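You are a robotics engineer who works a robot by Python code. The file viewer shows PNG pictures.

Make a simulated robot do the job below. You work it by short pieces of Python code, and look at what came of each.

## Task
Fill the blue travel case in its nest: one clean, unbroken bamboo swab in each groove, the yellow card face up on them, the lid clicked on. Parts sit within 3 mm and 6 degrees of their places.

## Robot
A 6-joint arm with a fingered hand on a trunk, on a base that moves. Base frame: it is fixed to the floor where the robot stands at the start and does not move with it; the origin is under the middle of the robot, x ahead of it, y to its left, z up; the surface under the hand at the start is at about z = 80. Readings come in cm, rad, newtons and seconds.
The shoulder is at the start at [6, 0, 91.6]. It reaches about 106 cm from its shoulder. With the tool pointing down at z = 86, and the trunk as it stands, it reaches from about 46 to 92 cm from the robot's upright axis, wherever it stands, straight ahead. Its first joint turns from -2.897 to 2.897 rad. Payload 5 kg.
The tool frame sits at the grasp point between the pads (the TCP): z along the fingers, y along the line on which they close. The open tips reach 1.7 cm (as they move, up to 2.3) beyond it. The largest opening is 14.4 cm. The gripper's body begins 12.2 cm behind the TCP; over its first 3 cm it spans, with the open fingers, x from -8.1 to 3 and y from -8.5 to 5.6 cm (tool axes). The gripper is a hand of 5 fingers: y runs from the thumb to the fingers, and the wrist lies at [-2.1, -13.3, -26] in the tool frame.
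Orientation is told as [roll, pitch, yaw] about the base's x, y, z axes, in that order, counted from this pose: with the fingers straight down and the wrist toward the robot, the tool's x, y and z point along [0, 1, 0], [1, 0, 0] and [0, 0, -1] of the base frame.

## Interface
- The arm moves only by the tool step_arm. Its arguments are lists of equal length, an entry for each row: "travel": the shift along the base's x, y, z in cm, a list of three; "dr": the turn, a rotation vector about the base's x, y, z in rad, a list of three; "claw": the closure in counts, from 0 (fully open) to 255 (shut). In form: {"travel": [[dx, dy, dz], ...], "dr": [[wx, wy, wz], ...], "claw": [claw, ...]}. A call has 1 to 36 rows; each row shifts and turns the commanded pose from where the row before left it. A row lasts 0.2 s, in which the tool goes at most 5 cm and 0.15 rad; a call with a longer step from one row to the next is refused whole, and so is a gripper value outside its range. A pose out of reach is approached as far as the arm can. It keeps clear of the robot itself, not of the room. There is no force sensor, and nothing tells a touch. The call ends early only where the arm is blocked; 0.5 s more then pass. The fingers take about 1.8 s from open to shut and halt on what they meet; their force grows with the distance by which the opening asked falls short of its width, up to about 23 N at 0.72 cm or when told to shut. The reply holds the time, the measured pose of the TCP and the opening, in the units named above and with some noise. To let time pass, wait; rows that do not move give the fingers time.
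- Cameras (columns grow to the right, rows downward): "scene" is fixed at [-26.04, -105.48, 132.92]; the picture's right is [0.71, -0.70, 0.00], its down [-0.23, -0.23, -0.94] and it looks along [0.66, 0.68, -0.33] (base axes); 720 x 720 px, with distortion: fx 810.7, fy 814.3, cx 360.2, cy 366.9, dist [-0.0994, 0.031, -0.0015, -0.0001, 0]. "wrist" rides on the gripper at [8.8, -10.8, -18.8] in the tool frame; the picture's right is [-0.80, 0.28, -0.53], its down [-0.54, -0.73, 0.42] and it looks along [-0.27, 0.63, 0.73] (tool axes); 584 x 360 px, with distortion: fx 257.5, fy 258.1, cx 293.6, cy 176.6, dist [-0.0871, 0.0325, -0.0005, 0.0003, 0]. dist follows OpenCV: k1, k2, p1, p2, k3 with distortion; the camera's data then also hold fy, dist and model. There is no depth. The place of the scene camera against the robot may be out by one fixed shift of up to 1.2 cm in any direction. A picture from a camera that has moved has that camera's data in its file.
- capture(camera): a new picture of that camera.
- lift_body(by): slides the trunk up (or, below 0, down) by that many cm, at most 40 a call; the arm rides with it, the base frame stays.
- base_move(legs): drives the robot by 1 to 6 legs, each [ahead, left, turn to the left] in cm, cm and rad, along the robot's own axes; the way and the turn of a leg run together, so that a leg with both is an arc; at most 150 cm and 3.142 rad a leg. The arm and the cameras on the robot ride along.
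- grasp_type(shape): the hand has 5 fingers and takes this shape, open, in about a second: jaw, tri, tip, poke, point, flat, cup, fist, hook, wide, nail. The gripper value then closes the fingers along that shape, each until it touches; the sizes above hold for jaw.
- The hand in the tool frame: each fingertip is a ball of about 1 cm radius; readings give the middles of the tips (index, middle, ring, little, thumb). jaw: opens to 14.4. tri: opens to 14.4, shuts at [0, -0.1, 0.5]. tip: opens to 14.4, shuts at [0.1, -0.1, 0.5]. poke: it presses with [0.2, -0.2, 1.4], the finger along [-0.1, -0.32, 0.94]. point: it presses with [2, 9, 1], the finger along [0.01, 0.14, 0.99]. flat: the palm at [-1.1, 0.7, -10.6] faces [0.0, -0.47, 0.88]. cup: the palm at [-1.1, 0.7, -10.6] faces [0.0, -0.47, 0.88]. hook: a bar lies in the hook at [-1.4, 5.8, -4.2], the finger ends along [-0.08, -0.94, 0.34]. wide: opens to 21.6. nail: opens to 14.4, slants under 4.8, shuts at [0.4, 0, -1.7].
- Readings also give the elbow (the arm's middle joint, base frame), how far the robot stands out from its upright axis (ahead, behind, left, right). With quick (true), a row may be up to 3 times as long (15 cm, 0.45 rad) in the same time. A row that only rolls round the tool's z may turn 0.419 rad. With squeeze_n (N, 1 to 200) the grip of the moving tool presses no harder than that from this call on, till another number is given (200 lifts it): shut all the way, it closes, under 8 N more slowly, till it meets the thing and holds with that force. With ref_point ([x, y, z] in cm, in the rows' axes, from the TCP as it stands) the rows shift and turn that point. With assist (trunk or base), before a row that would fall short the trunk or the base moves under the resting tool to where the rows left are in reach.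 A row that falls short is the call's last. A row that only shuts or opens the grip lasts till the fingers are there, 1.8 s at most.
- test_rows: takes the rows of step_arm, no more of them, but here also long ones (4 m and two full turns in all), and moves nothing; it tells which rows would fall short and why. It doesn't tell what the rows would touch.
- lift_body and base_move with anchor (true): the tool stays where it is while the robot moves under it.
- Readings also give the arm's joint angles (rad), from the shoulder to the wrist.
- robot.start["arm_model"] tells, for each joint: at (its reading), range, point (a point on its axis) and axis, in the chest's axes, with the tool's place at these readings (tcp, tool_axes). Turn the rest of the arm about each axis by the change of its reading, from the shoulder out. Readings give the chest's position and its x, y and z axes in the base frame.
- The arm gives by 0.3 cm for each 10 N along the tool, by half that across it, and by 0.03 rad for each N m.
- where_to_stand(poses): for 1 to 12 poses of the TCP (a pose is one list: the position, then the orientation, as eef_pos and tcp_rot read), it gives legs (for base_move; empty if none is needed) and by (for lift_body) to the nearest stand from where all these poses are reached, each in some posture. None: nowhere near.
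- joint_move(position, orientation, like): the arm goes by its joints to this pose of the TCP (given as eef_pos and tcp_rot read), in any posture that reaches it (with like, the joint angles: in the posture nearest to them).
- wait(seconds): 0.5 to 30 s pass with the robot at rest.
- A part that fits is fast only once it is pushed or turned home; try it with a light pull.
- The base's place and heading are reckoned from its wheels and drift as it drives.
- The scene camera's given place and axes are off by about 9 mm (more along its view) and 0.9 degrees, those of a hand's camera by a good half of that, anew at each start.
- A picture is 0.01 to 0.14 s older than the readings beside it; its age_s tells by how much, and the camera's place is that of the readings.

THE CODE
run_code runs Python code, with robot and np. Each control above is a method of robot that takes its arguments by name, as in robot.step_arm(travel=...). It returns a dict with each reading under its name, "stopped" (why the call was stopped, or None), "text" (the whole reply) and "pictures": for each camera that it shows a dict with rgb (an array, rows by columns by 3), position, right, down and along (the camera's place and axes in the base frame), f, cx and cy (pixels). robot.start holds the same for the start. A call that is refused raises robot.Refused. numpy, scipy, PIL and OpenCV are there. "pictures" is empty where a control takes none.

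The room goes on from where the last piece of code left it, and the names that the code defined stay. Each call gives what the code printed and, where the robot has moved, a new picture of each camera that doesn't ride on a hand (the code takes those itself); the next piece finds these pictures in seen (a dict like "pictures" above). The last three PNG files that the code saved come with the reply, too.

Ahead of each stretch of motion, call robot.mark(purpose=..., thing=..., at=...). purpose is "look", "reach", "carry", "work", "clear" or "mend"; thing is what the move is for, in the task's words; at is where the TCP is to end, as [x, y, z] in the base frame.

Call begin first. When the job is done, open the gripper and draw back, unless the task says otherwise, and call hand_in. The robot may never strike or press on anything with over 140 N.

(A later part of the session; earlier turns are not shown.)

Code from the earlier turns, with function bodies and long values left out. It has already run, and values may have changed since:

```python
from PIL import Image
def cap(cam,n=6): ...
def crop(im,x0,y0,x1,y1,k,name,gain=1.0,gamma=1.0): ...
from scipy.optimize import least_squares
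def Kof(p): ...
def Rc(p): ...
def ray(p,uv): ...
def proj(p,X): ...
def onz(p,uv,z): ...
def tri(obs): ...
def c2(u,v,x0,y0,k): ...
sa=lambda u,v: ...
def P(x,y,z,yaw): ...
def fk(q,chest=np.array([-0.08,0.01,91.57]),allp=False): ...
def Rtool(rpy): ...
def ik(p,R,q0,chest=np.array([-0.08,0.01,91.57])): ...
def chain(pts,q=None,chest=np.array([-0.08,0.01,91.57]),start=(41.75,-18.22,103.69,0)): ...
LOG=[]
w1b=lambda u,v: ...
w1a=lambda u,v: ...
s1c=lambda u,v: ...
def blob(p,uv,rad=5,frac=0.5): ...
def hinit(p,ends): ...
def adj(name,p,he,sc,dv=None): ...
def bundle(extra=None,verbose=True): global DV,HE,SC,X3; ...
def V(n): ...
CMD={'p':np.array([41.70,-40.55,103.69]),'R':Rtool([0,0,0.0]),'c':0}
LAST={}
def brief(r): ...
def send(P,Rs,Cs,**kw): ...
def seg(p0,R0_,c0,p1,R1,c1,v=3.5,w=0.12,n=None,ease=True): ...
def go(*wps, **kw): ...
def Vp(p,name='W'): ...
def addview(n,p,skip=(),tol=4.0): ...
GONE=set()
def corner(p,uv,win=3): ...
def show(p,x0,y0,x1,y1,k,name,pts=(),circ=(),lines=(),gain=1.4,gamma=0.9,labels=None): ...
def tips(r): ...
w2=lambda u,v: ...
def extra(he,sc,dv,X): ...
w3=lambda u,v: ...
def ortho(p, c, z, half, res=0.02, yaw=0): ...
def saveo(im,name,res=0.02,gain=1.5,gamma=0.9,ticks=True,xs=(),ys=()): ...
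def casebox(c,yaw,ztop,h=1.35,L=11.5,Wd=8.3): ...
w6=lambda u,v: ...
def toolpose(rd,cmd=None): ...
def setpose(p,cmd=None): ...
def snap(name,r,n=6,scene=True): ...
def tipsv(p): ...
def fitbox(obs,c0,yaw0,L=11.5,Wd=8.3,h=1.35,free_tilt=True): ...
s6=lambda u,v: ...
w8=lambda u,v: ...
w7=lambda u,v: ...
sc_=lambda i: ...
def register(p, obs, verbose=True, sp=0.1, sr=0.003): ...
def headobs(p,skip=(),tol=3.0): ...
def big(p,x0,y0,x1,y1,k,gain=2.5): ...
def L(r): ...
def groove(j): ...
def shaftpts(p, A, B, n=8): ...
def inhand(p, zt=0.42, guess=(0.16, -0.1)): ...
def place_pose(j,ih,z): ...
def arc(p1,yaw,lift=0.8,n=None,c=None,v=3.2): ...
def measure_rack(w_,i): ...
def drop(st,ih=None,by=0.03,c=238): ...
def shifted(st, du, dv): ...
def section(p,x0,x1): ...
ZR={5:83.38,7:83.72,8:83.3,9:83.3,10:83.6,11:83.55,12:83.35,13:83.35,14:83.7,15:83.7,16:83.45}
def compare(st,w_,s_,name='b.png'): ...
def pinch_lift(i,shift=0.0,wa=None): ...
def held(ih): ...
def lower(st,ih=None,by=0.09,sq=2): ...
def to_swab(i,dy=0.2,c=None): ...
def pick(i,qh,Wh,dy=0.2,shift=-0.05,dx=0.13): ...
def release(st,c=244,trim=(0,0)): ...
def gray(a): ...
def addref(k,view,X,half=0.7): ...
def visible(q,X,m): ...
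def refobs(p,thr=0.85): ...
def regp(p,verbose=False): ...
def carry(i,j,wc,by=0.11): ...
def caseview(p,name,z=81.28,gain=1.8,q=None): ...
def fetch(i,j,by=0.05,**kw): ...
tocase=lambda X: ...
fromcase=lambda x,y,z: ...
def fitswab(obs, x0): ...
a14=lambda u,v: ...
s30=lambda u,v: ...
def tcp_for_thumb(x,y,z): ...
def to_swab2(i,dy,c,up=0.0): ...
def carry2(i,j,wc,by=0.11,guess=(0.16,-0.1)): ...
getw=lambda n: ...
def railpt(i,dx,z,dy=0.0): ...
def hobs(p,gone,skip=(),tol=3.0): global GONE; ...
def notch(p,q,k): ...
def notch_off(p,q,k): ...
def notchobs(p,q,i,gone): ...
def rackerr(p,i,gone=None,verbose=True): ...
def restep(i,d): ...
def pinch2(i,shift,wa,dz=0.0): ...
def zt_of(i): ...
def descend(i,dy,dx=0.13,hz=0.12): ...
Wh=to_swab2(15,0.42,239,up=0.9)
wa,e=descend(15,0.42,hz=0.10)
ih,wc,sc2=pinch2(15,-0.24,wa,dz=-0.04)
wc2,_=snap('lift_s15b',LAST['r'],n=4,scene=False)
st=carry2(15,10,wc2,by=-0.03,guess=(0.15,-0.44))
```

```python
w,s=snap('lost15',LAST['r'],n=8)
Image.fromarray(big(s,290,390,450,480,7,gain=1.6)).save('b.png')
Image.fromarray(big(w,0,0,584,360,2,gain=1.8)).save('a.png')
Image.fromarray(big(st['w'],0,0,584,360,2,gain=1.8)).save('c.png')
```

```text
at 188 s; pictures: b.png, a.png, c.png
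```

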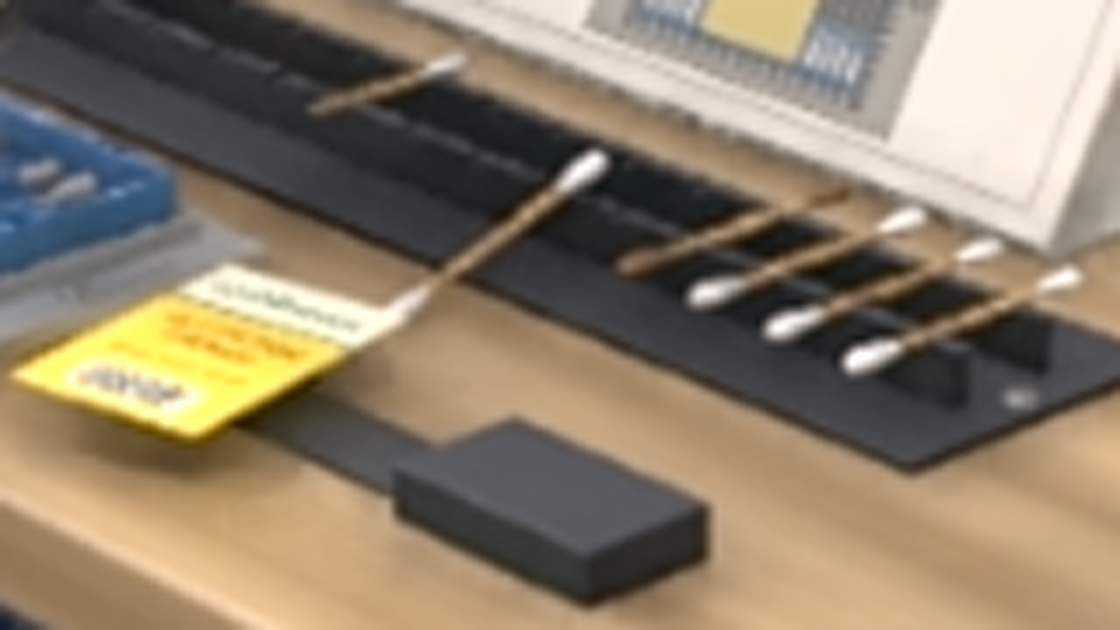

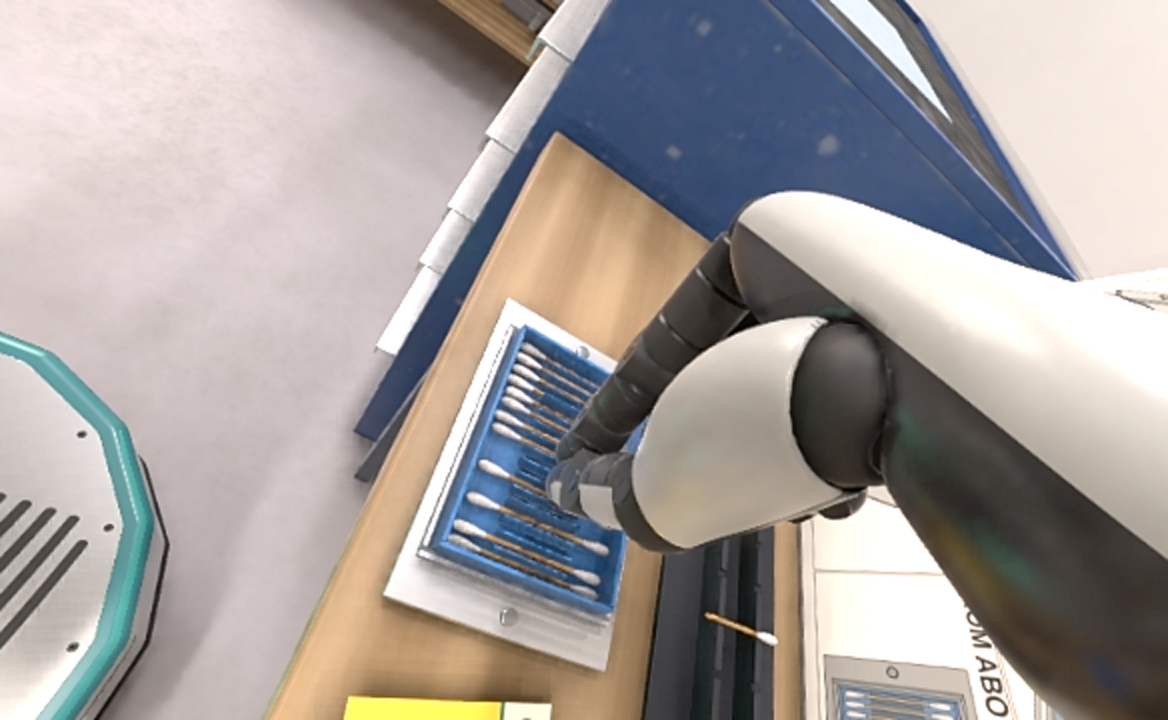

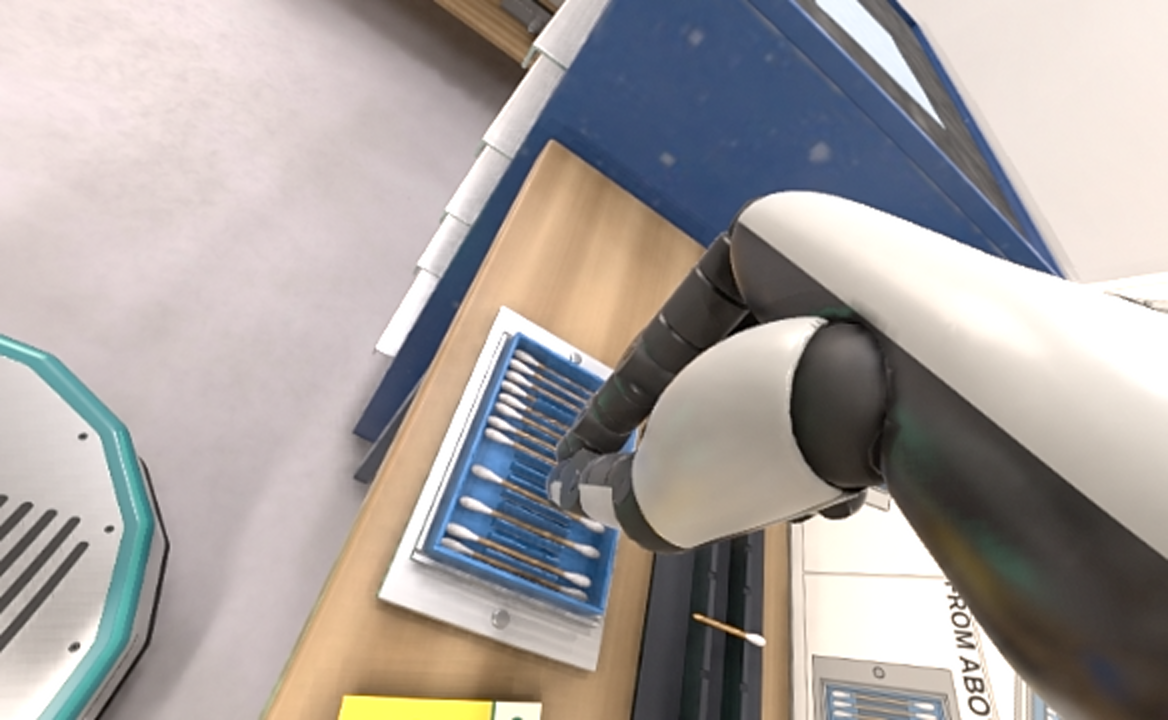

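```python
w2,s2=snap('lost15b',LAST['r'],n=8)
sl=[[s_ for k,w_,s_ in LOG if k==n][-1] for n in('hover_g10','low_g10','lost15','lost15b')]
Image.fromarray(np.vstack([np.hstack([big(p,330,400,400,450,8,gain=1.5) for p in sl[:2]]),np.hstack([big(p,330,400,400,450,8,gain=1.5) for p in sl[2:]])])).save('a.png')
for p in sl: print(blob(p,np.array([373.,414]),4))
for k in ('rackFL','rackFR','rackBR','rscrR','cardBR','cardBL','cardFL','cardFR'): print(k,X3[k])
qs=Vp(s2,'S')
for z in (80.4,80.7): print(onz(qs,np.array([347.,434.]),z))
for z in (82.2,82.4,82.6): print(onz(qs,np.array([373.,414.]),z))
```

```text
[372.67 413.9 ]
[372.7  413.87]
[372.7  413.88]
[372.71 413.88]
rackFL [58.54 18.25 80.47]
rackFR [ 57.54 -29.64  80.35]
rackBR [ 65.87 -29.81  80.43]
rscrR [ 61.81 -29.05  80.5 ]
cardBR [ 53.31 -18.39  81.63]
cardBL [ 52.35 -13.38  81.71]
cardFL [ 44.95 -14.71  81.58]
cardFR [ 45.91 -19.74  81.47]
[[ 55.43 -15.93  80.4 ]]
[[ 54.95 -16.44  80.7 ]]
[[ 61.26 -15.89  82.2 ]]
[[ 60.91 -16.25  82.4 ]]
[[ 60.56 -16.6   82.6 ]]
at 193 s; pictures: a.png
```

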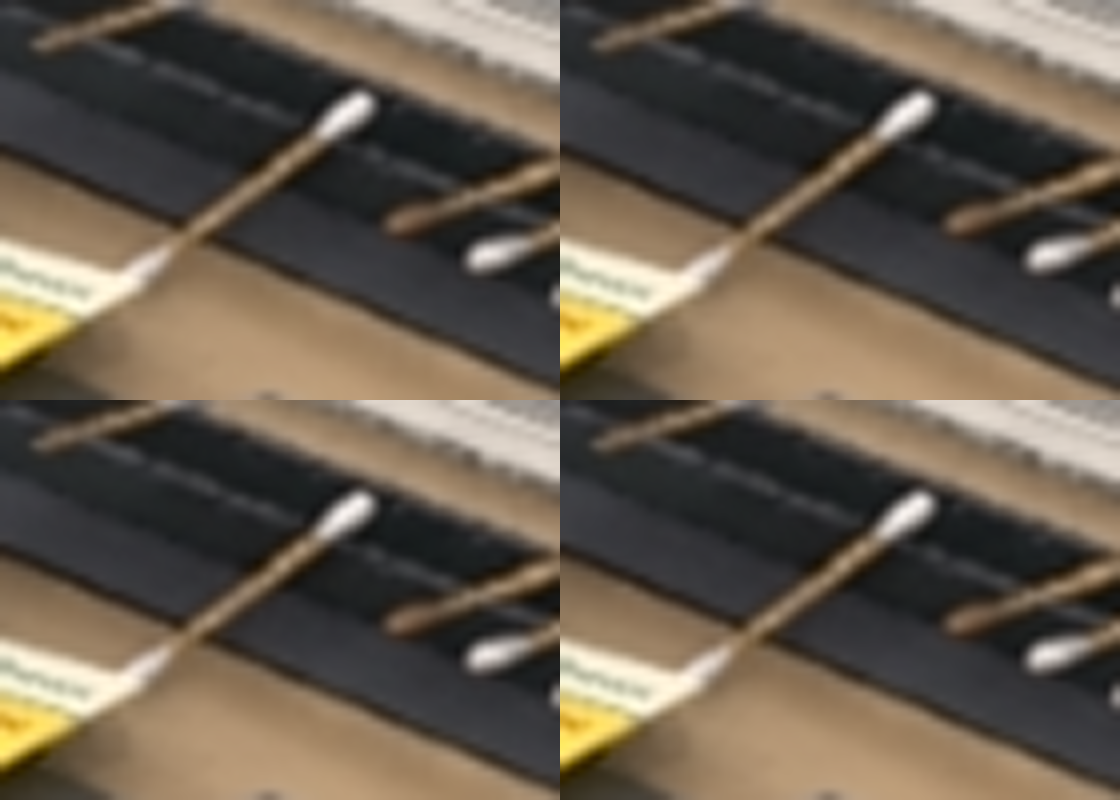

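```python
print(sorted(set((w_['read'].get('shape')) for k,w_,s_ in LOG)))
robot.mark(purpose='mend',thing='bamboo swab',at=[59.3,-15.6,82.1])
P,Rs,Cs=arc([58.6,-12.6,85.0],85.0,lift=0.8,c=239)
P[0]=P[0]*[0.4,0.4,1]+CMD['p']*[0.6,0.6,0]+[0,0,0.3]
r=send(P,Rs,Cs,squeeze_n=4); print(L(r))
wf,sf=snap('pre_f15',r,n=8)
Image.fromarray(big(wf,170,170,370,340,6,gain=1.9)).save('a.png')
Image.fromarray(big(sf,315,370,395,450,12,gain=1.7)).save('b.png')
qf=regp(wf,True)
```

```text
['jaw', 'nail', 'tip', 'tri']
t 194.7 pos [58.53, -12.65, 85.34] rot [0.001, -0.002, 1.486] w 0.68 stop None | cmd [ 58.6 -12.6  85. ] [0.0, 0.0, 1.484]
(array([0.02, 1.47, 0.55]), array([ 0.03, -1.5 ,  0.34]), np.float64(2.97))
reg n 5 tcp [ 58.6  -12.57  85.31] -cmd [0.   0.03 0.31] drot [ 0.21 -0.02 -0.17] rms 0.22
at 195 s; pictures: scene, a.png, b.png
```

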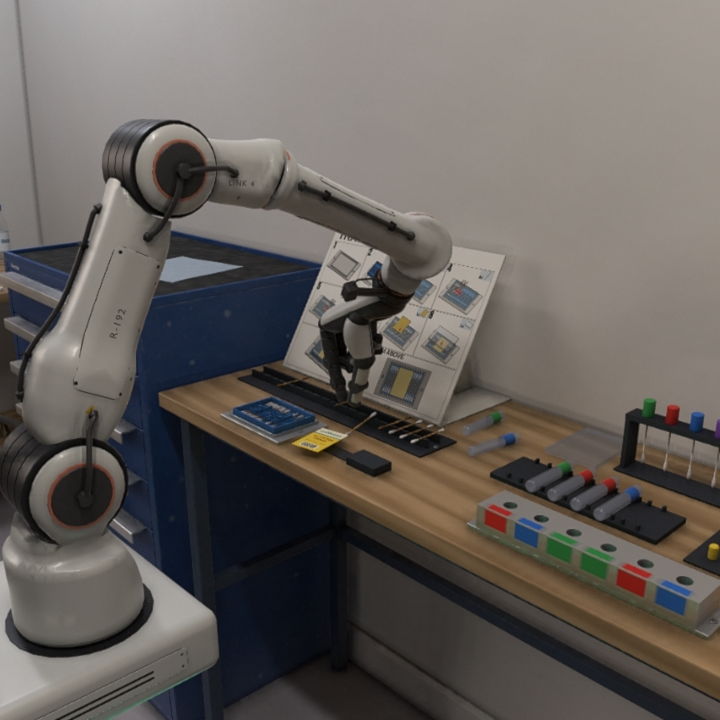

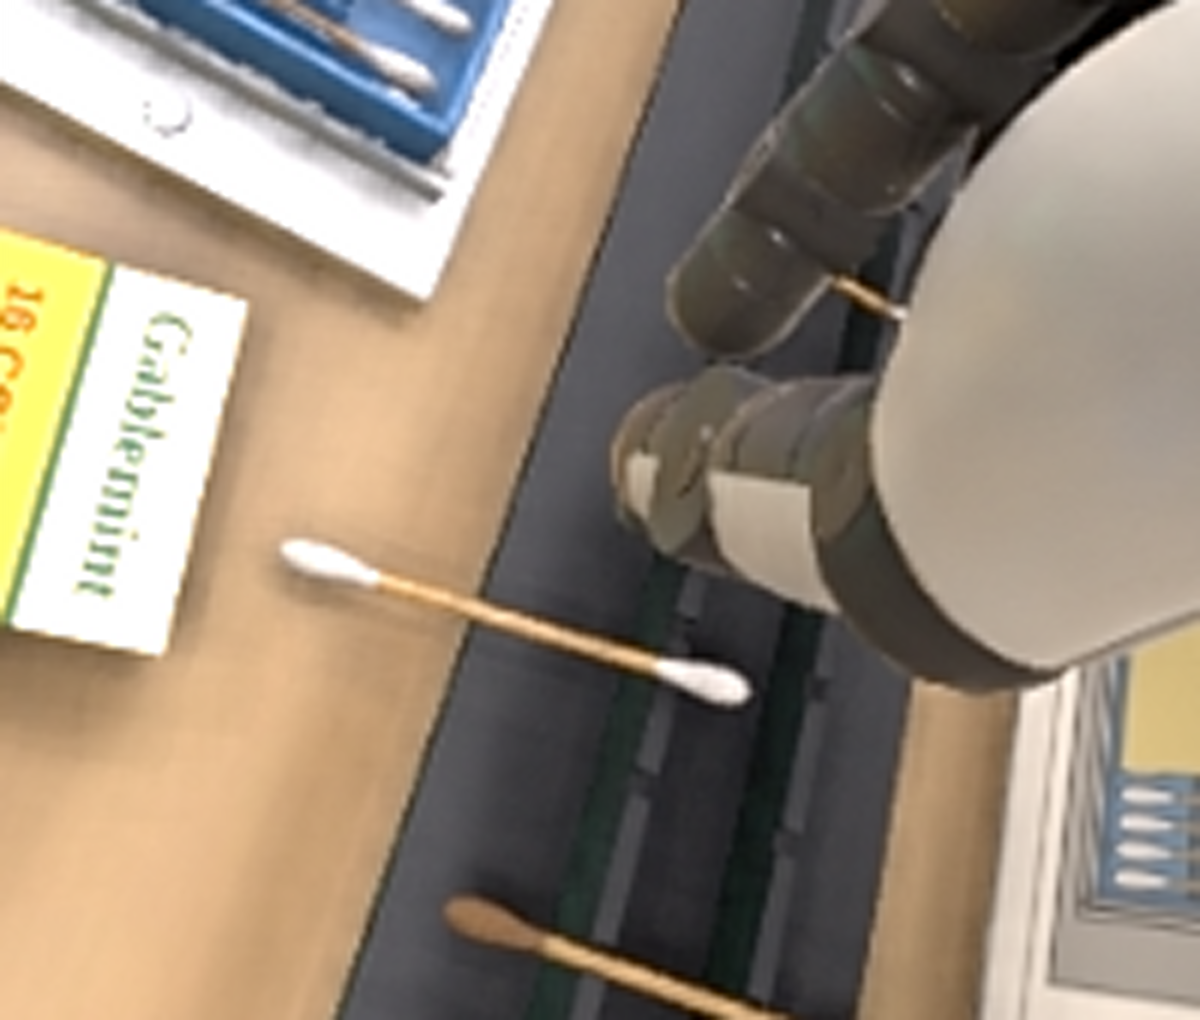

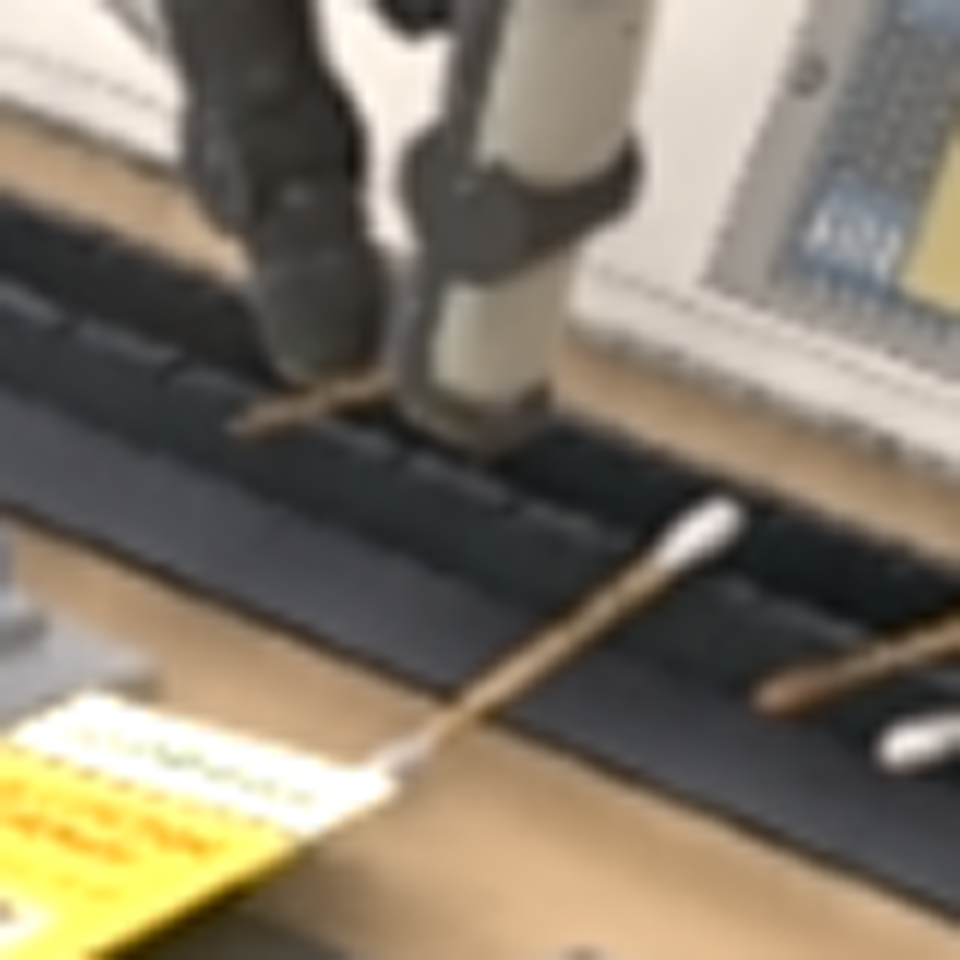

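```python
for k,w_,s_ in LOG[:40]:
    rr=w_['read']; print(k,rr.get('shape'),w_['cmd'][0].round(2) if 'cmd' in w_ else None,rr['eef_pos'],rr['width'],rr['fingertips'][0],rr['fingertips'][4])
no=[]
for k in (15,14,9,8,7,6):
    t=notch_off(wf,qf,k); print(k,t)
bn=blob(wf,np.array([170+325/6,170+560/6]),10); bf=blob(wf,np.array([170+710/6,170+682/6]),10); sb_=blob(sf,np.array([372.7,413.9]),4)
print(bn,bf,sb_)
qs=Vp(sf,'S')
# scene offsets from known heads
for k in('s17f','s17b','s18f','s18b','s19f','s19b'):
    uv=proj(qs,X3[k])[0]; print(k,blob(sf,uv,4)-uv)
xs=fitswab([(qf,-3.05,bn,0.3),(qf,3.05,bf,0.3),(qs,3.05,sb_,0.2)],np.array([58.3,-16,81.3,0,0.3]))
print(xs, np.rad2deg(xs[3:]))
```

```text
afterbase jaw None [41.66, -40.59, 103.68] 14.37 [0.95, 8.07, 0.42] [-0.02, -8.33, 0.29]
abovecase tri None [51.67, -39.26, 87.6] 13.28 [1.23, 7.75, 0.57] [0.04, -7.83, 0.43]
atcase tri None [51.67, -39.42, 82.55] 12.81 [1.11, 7.52, 0.58] [0.0, -7.6, 0.44]
gripcase tri None [51.87, -39.49, 81.9] 11.4 [1.25, 6.69, 0.61] [-0.02, -6.73, 0.55]
carry1 tri None [51.28, -20.99, 88.04] 11.4 [1.25, 6.69, 0.61] [-0.02, -6.73, 0.55]
abovenest tri None [50.5, -3.6, 85.15] 11.03 [1.25, 6.66, 0.61] [0.03, -6.8, 0.42]
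innest tri [50.2  -3.6  82.48] [50.15, -3.66, 82.78] 11.03 [1.25, 6.66, 0.61] [0.03, -6.8, 0.42]
released tri [51.5 -1.5 88. ] [51.57, -1.64, 88.05] 12.93 [1.24, 7.44, 0.66] [-0.02, -7.8, 0.34]
nail nail [62.4  15.75 85.  ] [62.31, 15.68, 84.98] 2.75 [0.35, 2.02, -1.48] [0.36, -2.6, -1.66]
tip tip [62.7  15.95 84.6 ] [62.61, 15.87, 84.64] 0.65 [0.21, 1.34, 0.59] [0.03, -1.4, 0.44]
atswab1 tip [62.77 16.08 82.73] [62.71, 15.98, 82.91] 0.69 [0.1, 1.24, 0.55] [0.05, -1.56, 0.58]
pinch1 tip [62.77 16.   82.79] [62.93, 15.94, 82.87] 0.0 [0.26, 0.62, 0.47] [0.04, -0.58, 0.46]
lift1 tip [62.77 16.   84.39] [62.75, 16.01, 84.5] 0.0 [0.21, 0.78, 0.64] [-0.14, -0.71, 0.37]
atswab1b tip [62.77 16.18 82.45] [62.69, 16.14, 82.57] 0.97 [0.12, 1.37, 0.57] [0.01, -1.47, 0.35]
pinch1b tip [62.8  16.1  82.45] [62.81, 16.17, 82.66] 0.28 [0.32, 0.32, 0.37] [-0.09, -0.76, 0.2]
lift1b tip [62.8  16.1  84.05] [62.82, 15.87, 84.06] 0.16 [0.22, 0.62, 0.39] [0.04, -0.77, 0.32]
atswab1c tip [62.8  16.27 82.08] [62.77, 16.17, 82.37] 0.91 [0.21, 1.35, 0.67] [-0.06, -1.55, 0.46]
pinch1c tip [62.8  16.12 82.28] [62.79, 15.99, 82.27] 0.38 [0.22, 0.85, 0.54] [-0.01, -1.32, 0.38]
pinch1c2 tip [62.8  16.12 82.28] [62.79, 16.01, 82.26] 0.27 [0.22, 0.85, 0.54] [0.01, -1.14, 0.35]
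lift1c tip [62.8  16.12 84.28] [62.85, 16.06, 84.26] 0.35 [0.22, 0.85, 0.54] [0.01, -1.14, 0.35]
hover1 tip [50.49  1.81 84.5 ] [50.37, 1.77, 84.61] 0.37 [0.22, 0.85, 0.54] [0.01, -1.18, 0.24]
low1 tip [50.57  1.77 83.72] [50.52, 1.64, 83.75] 0.37 [0.22, 0.85, 0.54] [0.01, -1.18, 0.24]
rel1 tip [50.57  1.77 83.72] [50.52, 1.64, 83.77] 1.16 [0.07, 1.37, 0.5] [-0.08, -1.62, 0.41]
hover_s2 tip [62.76 13.84 84.1 ] [62.78, 13.65, 83.98] 0.95 [0.18, 1.45, 0.64] [-0.08, -1.62, 0.41]
at_s2 tip [62.76 13.94 82.24] [62.84, 13.98, 82.29] 0.95 [0.18, 1.45, 0.64] [-0.03, -1.66, 0.44]
pinch_s2 tip [62.76 13.74 82.27] [62.7, 13.66, 82.22] 0.02 [0.15, 0.78, 0.47] [-0.01, -1.19, 0.45]
lift_s2 tip [62.76 13.74 84.27] [62.64, 13.68, 84.3] 0.02 [0.12, 0.91, 0.52] [0.0, -1.1, 0.48]
hover_g2 tip [50.4   0.97 84.68] [50.47, 0.77, 84.65] 0.02 [0.19, 0.99, 0.61] [0.0, -1.1, 0.48]
rel_g2 tip [50.38  0.99 83.88] [50.34, 1.0, 83.96] 0.92 [0.09, 1.59, 0.56] [0.05, -1.57, 0.4]
hover_s3 tip [62.7  11.51 84.1 ] [62.7, 11.37, 84.26] 0.93 [0.09, 1.59, 0.56] [0.05, -1.57, 0.4]
at_s3 tip [62.77 11.61 82.24] [62.73, 11.62, 82.34] 0.93 [0.09, 1.59, 0.56] [0.05, -1.57, 0.4]
pinch_s3 tip [62.77 11.41 82.27] [62.68, 11.2, 82.44] 0.0 [0.16, 0.79, 0.52] [-0.04, -1.18, 0.51]
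lift_s3 tip [62.77 11.41 84.27] [62.81, 11.33, 84.31] 0.0 [0.08, 0.95, 0.59] [0.02, -1.05, 0.42]
hover_g3 tip [50.51  0.35 84.68] [50.51, 0.3, 84.74] 0.0 [0.08, 0.95, 0.59] [0.01, -1.01, 0.44]
rel_g3 tip [50.46  0.4  83.88] [50.45, 0.25, 84.13] 0.9 [0.06, 1.47, 0.55] [-0.13, -1.54, 0.3]
hover_s4 tip [62.68  9.1  84.1 ] [62.51, 8.98, 84.18] 0.91 [0.06, 1.47, 0.55] [-0.13, -1.54, 0.3]
at_s4 tip [62.69  9.14 82.2 ] [62.68, 9.05, 82.35] 0.91 [0.06, 1.47, 0.55] [-0.13, -1.54, 0.3]
pinch_s4 tip [62.69  8.94 82.23] [62.49, 8.94, 82.36] 0.08 [0.26, 0.83, 0.53] [-0.03, -1.19, 0.44]
lift_s4 tip [62.69  8.94 84.23] [62.69, 8.86, 84.35] 0.06 [0.2, 0.91, 0.51] [0.04, -1.04, 0.36]
hover_g4 tip [50.41 -0.43 84.58] [50.49, -0.6, 84.6] 0.06 [0.2, 0.91, 0.51] [0.04, -1.04, 0.36]
15 (array([ 60.56, -17.62,  81.9 ]), array([-0.16, -0.01,  0.  ]))
14 None
9 None
8 (array([60.9 , -0.83, 81.9 ]), array([-0.13,  0.01,  0.  ]))
7 (array([60.95,  1.57, 81.9 ]), array([-0.13,  0.03,  0.  ]))
6 (array([61.  ,  3.97, 81.9 ]), array([-0.12, -0.02,  0.  ]))
[224.27 262.97] [287.03 282.78] [372.59 413.91]
s17f [-0.54  0.13]
s17b [ 0.22 -0.04]
s18f [-0.18  0.12]
s18b [-0.07  0.18]
s19f [-0.15  0.1 ]
s19b [ 0.25 -0.06]
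centre [[  8.25 -12.2   81.13]] az -0.7 pitch 23.3 res [ 0.   0.   0.1  0.2 -0.2  0.1]
  t -3.77 [[  4.79 -12.16  79.64]]
  t -3.05 [[  5.45 -12.17  79.93]]
  t 3.05 [[ 11.05 -12.24  82.34]]
  t 3.77 [[ 11.71 -12.25  82.63]]
[ 58.19 -15.96  81.13  -0.04   0.41] [-2.05 23.33]
at 195 s; pictures: none, as the robot has not moved
```

```python
W=lambda u,v:np.array([170+u/6-.5,170+v/6-.5]); S=lambda u,v:np.array([315+u/12-.5,370+v/12-.5])
obs=[(qf,-3.77,W(279,548),0.4),(qf,-2.25,W(378,577),0.4),(qf,2.25,W(658,668),0.4),(qf,3.77,W(753,691),0.4),(qf,3.05,bf,0.3),
     (qs,3.05,sb_,0.2),(qs,2.25,S(657,562),0.4),(qs,-2.25,S(432,742),0.4),(qs,3.77,S(742,502),0.4)]
xs=fitswab(obs,np.array([58.3,-16,81.3,0,0.3])); print(xs,np.rad2deg(xs[3:]))
spt=lambda t,x=None:(xs if x is None else x)[:3]+t*np.array([np.cos((xs if x is None else x)[3])*np.cos((xs if x is None else x)[4]),np.sin((xs if x is None else x)[3])*np.cos((xs if x is None else x)[4]),np.sin((xs if x is None else x)[4])])
for t in(-3.05,0,0.5,0.8,1.0,1.2,2.25,3.05): print(t,spt(t))
# plate front edge and rail foot/top as lines, seen from both cameras
lines=[]
for z,dx in((80.4,-4.2),(80.4,-1.55),(81.95,-1.55),(81.95,-1.15)):
    lines.append([railpt(11,dx,z),railpt(19,dx,z)])
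show(qf,200,220,340,340,8,'a.png',lines=lines,pts=[spt(t) for t in(-3.77,-2.25,0,1,2.25,3.77)],gain=2.6)
show(qs,330,395,410,455,12,'b.png',lines=lines,pts=[spt(t) for t in(-3.77,-2.25,0,1,2.25,3.77)],gain=2.6)
```

```text
centre [[  8.18 -12.31  81.42]] az 1.5 pitch 17.5 res [ 0.3 -0.1 -0.7  0.6  0.1 -1.1 -0.7  1.   1.3  0.3  0.4 -0.2  0.2  0.3 -1.   0.  -1.7  0.6]
  t -3.77 [[  4.59 -12.4   80.29]]
  t -3.05 [[  5.27 -12.38  80.5 ]]
  t 3.05 [[ 11.09 -12.23  82.34]]
  t 3.77 [[ 11.77 -12.21  82.55]]
[ 58.11 -16.06  81.42   0.     0.31] [ 0.2 17.5]
-3.05 [ 55.21 -16.07  80.5 ]
0 [ 58.11 -16.06  81.42]
0.5 [ 58.59 -16.06  81.57]
0.8 [ 58.88 -16.06  81.66]
1.0 [ 59.07 -16.06  81.72]
1.2 [ 59.26 -16.06  81.78]
2.25 [ 60.26 -16.06  82.1 ]
3.05 [ 61.02 -16.05  82.34]
at 195 s; pictures: a.png, b.png
```

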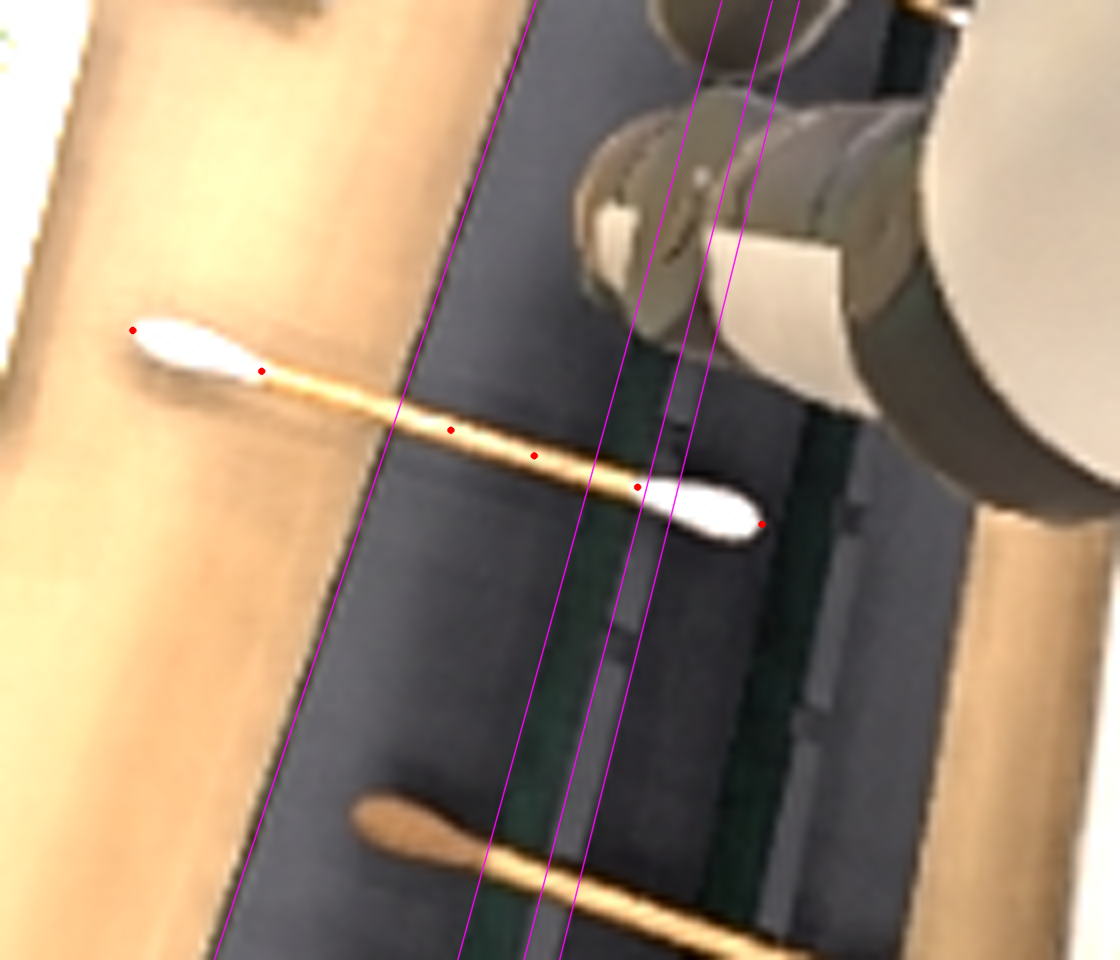

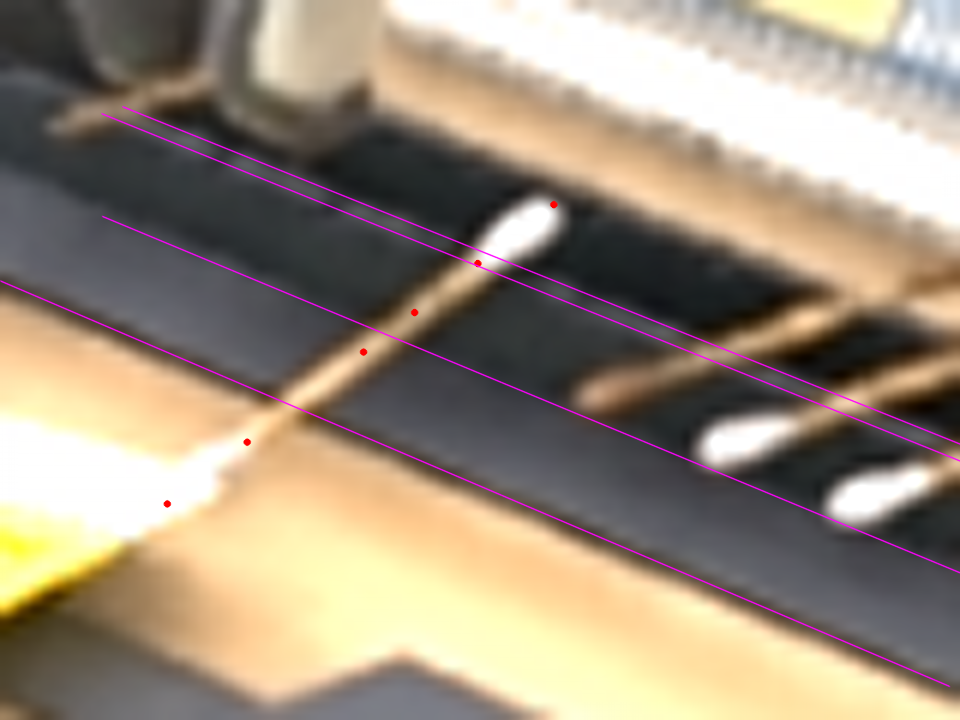

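```python
tgt=np.array([59.35,-15.99,81.87])
robot.mark(purpose='mend',thing='bamboo swab',at=[59.35,-15.99,82.1])
r=go(dict(p=[59.2,-15.6,84.2],yaw=84.5,n=2),dict(p=tgt+[0,0,1.3],n=1),dict(p=tgt,n=3),squeeze_n=4); print(L(r))
wa,sa=snap('at_f15',r,n=6)
def reg15(p):
    ho=headobs(p); q=register(p,ho,verbose=False); no=notchobs(p,q,15,GONE)
    return register(p,ho+no,sp=0.2)
qa=reg15(wa); print([o[2] for o in headobs(wa)])
show(qa,200,170,340,300,8,'a.png',pts=[spt(t) for t in(-3.77,-2.25,0,1.17,2.25,3.77)],gain=2.2)
show(Vp(sa,'S'),330,385,410,455,12,'b.png',pts=[spt(t) for t in(-3.77,-2.25,0,1.17,2.25,3.77)],gain=2.2)
qf2=reg15(wf)
```

```text
t 196.4 pos [59.34, -16.06, 82.11] rot [-0.001, 0.001, 1.473] w 0.84 stop None | cmd [ 59.35 -15.99  81.87] [0.0, 0.0, 1.475]
(array([0.02, 1.47, 0.55]), array([-0.07, -1.59,  0.41]), np.float64(3.06))
reg n 8 tcp [ 59.38 -15.97  82.19] -cmd [0.03 0.02 0.32] drot [0.01 0.02 0.15] rms 0.11
['s17b', 's17f', 's18f']
Traceback (most recent call last):
  File "code111", line 6, in reg15
    ho=headobs(p); q=register(p,ho,verbose=False); no=notchobs(p,q,15,GONE)
                     ~~~~~~~~^^^^^^^^^^^^^^^^^^^^
  File "code29", line 5, in register
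    r=least_squares(f,np.zeros(6),loss='soft_l1');d=r.x
  File "code29", line 4, in f
    def f(d): return np.r_[((proj(adj('W',p,HE,SC,d),X)-uv)/0.35).ravel(),d[:3]/sp,d[3:]/sr]
                             ~~~~^^^^^^^^^^^^^^^^^^^^^^
  File "code3", line 14, in proj
    return cv2.projectPoints(c,np.zeros(3),np.zeros(3),Kof(p),np.asarray(p['dist'],float))[0].reshape(-1,2)
           ^^^^^^^^^^^^^^^^^^^^^^^^^^^^^^^^^^^^^^^^^^^^^^^^^^^^^^^^^^^^^^^^^^^^^^^^^^^^^^^^^^^^^^^^^^
AttributeError: 'NoneType' object has no attribute 'reshape'
at 196 s; pictures: scene, a.png, b.png
```

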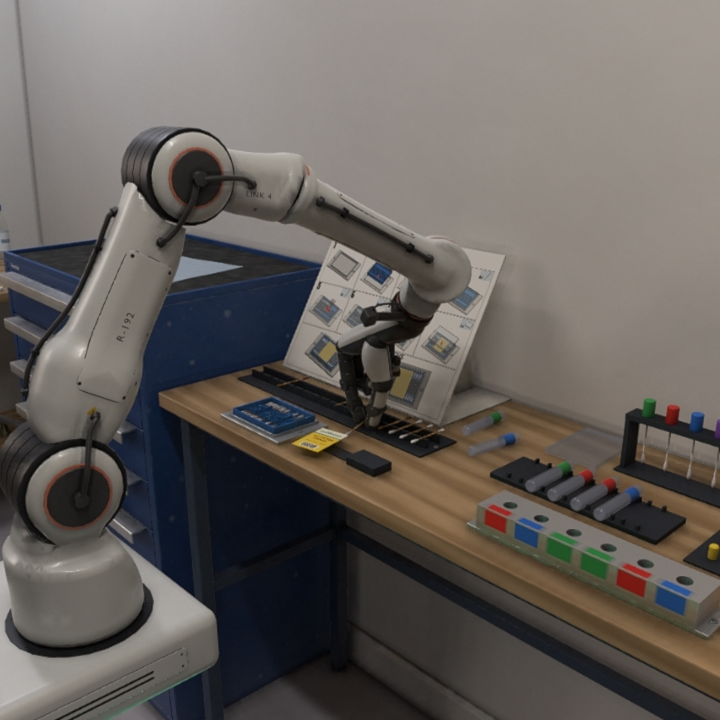

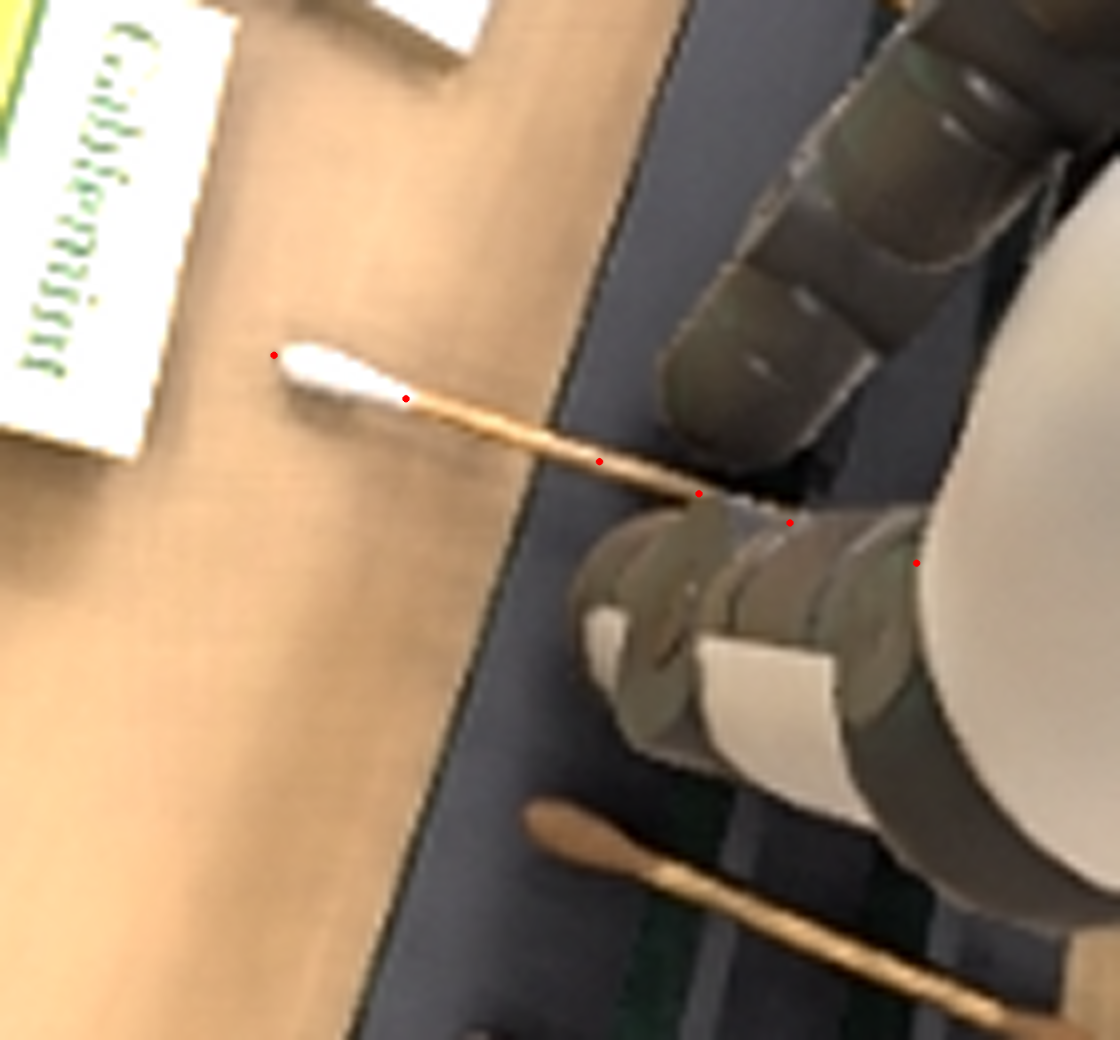

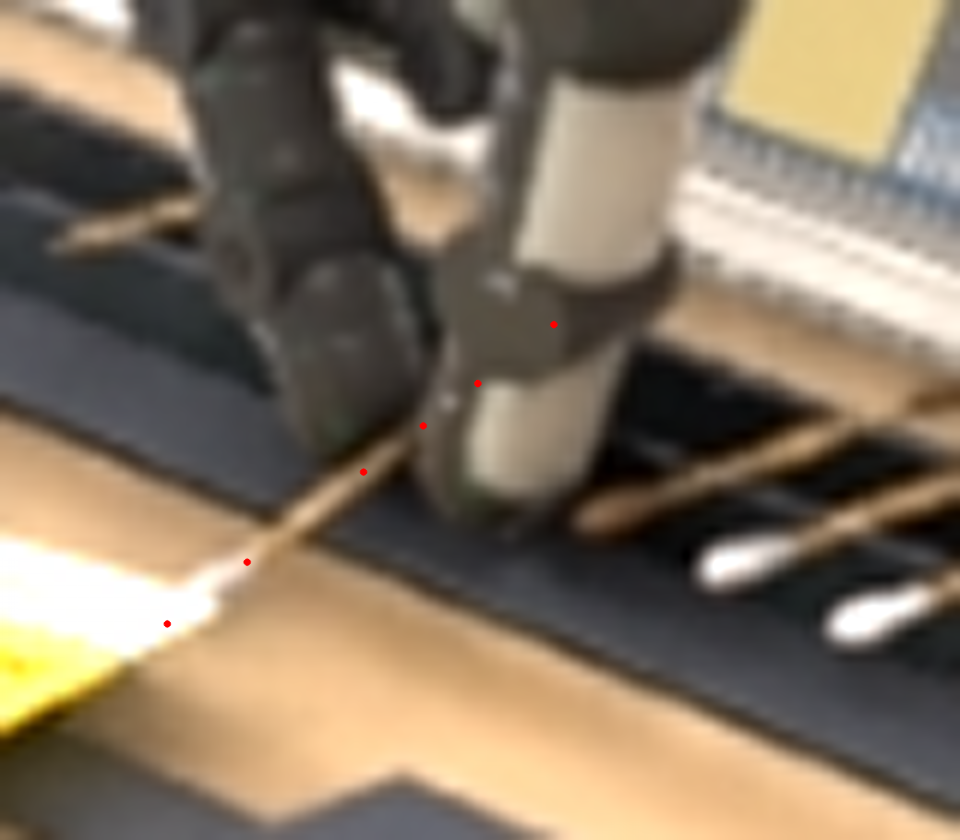

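```python
def linepts(p,q,A,B,n=8,half=3.0):
    # centre of a bright tan shaft across the line A-B (3D), by the red-minus-blue profile
    from scipy.ndimage import map_coordinates
    im=p['f32'][...,0]-0.4*p['f32'][...,2];a,b=proj(q,[A,B]);d=(b-a)/np.linalg.norm(b-a);nn=np.array([-d[1],d[0]]);out=[]
    for s_ in np.linspace(0,1,n):
        c=a+(b-a)*s_;ts=np.arange(-half,half+.01,0.1)
        pr=np.mean([map_coordinates(im,[(c[1]+k*d[1]+ts*nn[1]),(c[0]+k*d[0]+ts*nn[0])],order=3) for k in(-.5,0,.5)],0)
        base=np.linspace(pr[:3].mean(),pr[-3:].mean(),len(ts));pr=pr-base;ww=np.clip(pr-0.3*pr.max(),0,None)
        out.append(c+nn*(ww*ts).sum()/ww.sum())
    return np.array(out)
qs=Vp(sf,'S')
# bias of the scene camera on known shafts
for i in(17,18,19):
    A,B=X3['s%df'%i],X3['s%db'%i];u=(B-A)/np.linalg.norm(B-A);c=(A+B)/2
    lp=linepts(sf,qs,c-1.7*u,c+1.7*u);a,b=proj(qs,[A,B]);d=(b-a)/np.linalg.norm(b-a);print(i,((lp-a)@[-d[1],d[0]]).mean().round(2))
LP=[(qs,linepts(sf,qs,spt(-1.0),spt(1.9)),0.3),(qf,linepts(wf,qf,spt(-0.3),spt(1.8),half=4),0.4),(qa,linepts(wa,qa,spt(-0.3),spt(0.6),n=4,half=4),0.4)]
W2=lambda u,v:np.array([200+u/8-.5,170+v/8-.5])
obs=[(qf,-3.77,W(279,548),0.5),(qf,-2.25,W(378,577),0.5),(qf,2.25,W(658,668),0.5),(qf,3.77,W(753,691),0.5),(qf,3.05,bf,0.4),(qs,3.05,sb_,0.25),(qa,-3.77,W2(279,357),0.5),(qa,-2.25,W2(408,399),0.5)]
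def res(x):
    o=[(proj(p,spt(t,x))[0]-uv)/sg for p,t,uv,sg in obs]
    for q_,lp,sg in LP:
        ab=proj(q_,[spt(-1,x),spt(1.9,x)]);d=(ab[1]-ab[0])/np.linalg.norm(ab[1]-ab[0]);o.append((lp-ab[0])@[-d[1],d[0]]/sg)
    return np.concatenate(o)
rr=least_squares(res,xs);print(rr.fun.round(1));xs=rr.x;print(xs,np.rad2deg(xs[3:]))
for t in(-3.3,0,1.2,2.45): print(t,spt(t))
print('tool frame',(spt(1.2)-qa['tp'])@qa['tR'],(spt(0)-qa['tp'])@qa['tR'])
```

```text
17 0.2
18 0.25
19 0.23
[ 0.5 -0.1 -0.3  0.5  0.2 -0.8 -0.5  0.8  1.   0.2  0.5  0.6 -0.9 -0.6 -0.2 -0.1 -0.3 -0.1  0.1  0.2  0.7  0.3  0.3  0.5  0.3  0.1  0.4  0.4  0.5  0.3  0.6
  0.2 -0.8 -0.6 -0.9 -1.1]
[ 58.13 -16.06  81.41   0.01   0.29] [ 0.38 16.76]
-3.3 [ 54.97 -16.08  80.46]
0 [ 58.13 -16.06  81.41]
1.2 [ 59.28 -16.05  81.76]
2.45 [ 60.48 -16.04  82.12]
tool frame [ 0.09 -0.09  0.44] [ 1.24 -0.2   0.78]
at 196 s; pictures: none, as the robot has not moved
```

```python
r=go(dict(p=CMD['p']+[0,0,-0.10],n=1),dict(n=1),dict(c=255,n=1),dict(n=3),squeeze_n=4); print(L(r))
wb_,sb2=snap('pinch_f15',r,n=4)
qb=reg15(wb_)
show(qb,200,170,340,300,8,'a.png',pts=[spt(t) for t in(-3.77,-2.25,0,1.17,2.25,3.77)],gain=2.2)
show(Vp(sb2,'S'),330,385,410,455,12,'b.png',pts=[spt(t) for t in(-3.77,-2.25,0,1.17,2.25,3.77)],gain=2.2)
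print('tool frame',(spt(1.2)-qb['tp'])@qb['tR'])
```

```text
t 198.1 pos [59.31, -16.07, 82.09] rot [-0.001, 0.001, 1.473] w 0.0 stop None | cmd [ 59.35 -15.99  81.77] [0.0, 0.0, 1.475]
(array([0.14, 1.02, 0.66]), array([ 0.01, -0.92,  0.37]), np.float64(1.94))
reg n 8 tcp [ 59.31 -15.99  82.2 ] -cmd [-0.04  0.    0.43] drot [-0.02 -0.    0.11] rms 0.07
tool frame [ 0.03 -0.07  0.44]
at 198 s; pictures: scene, a.png, b.png
```

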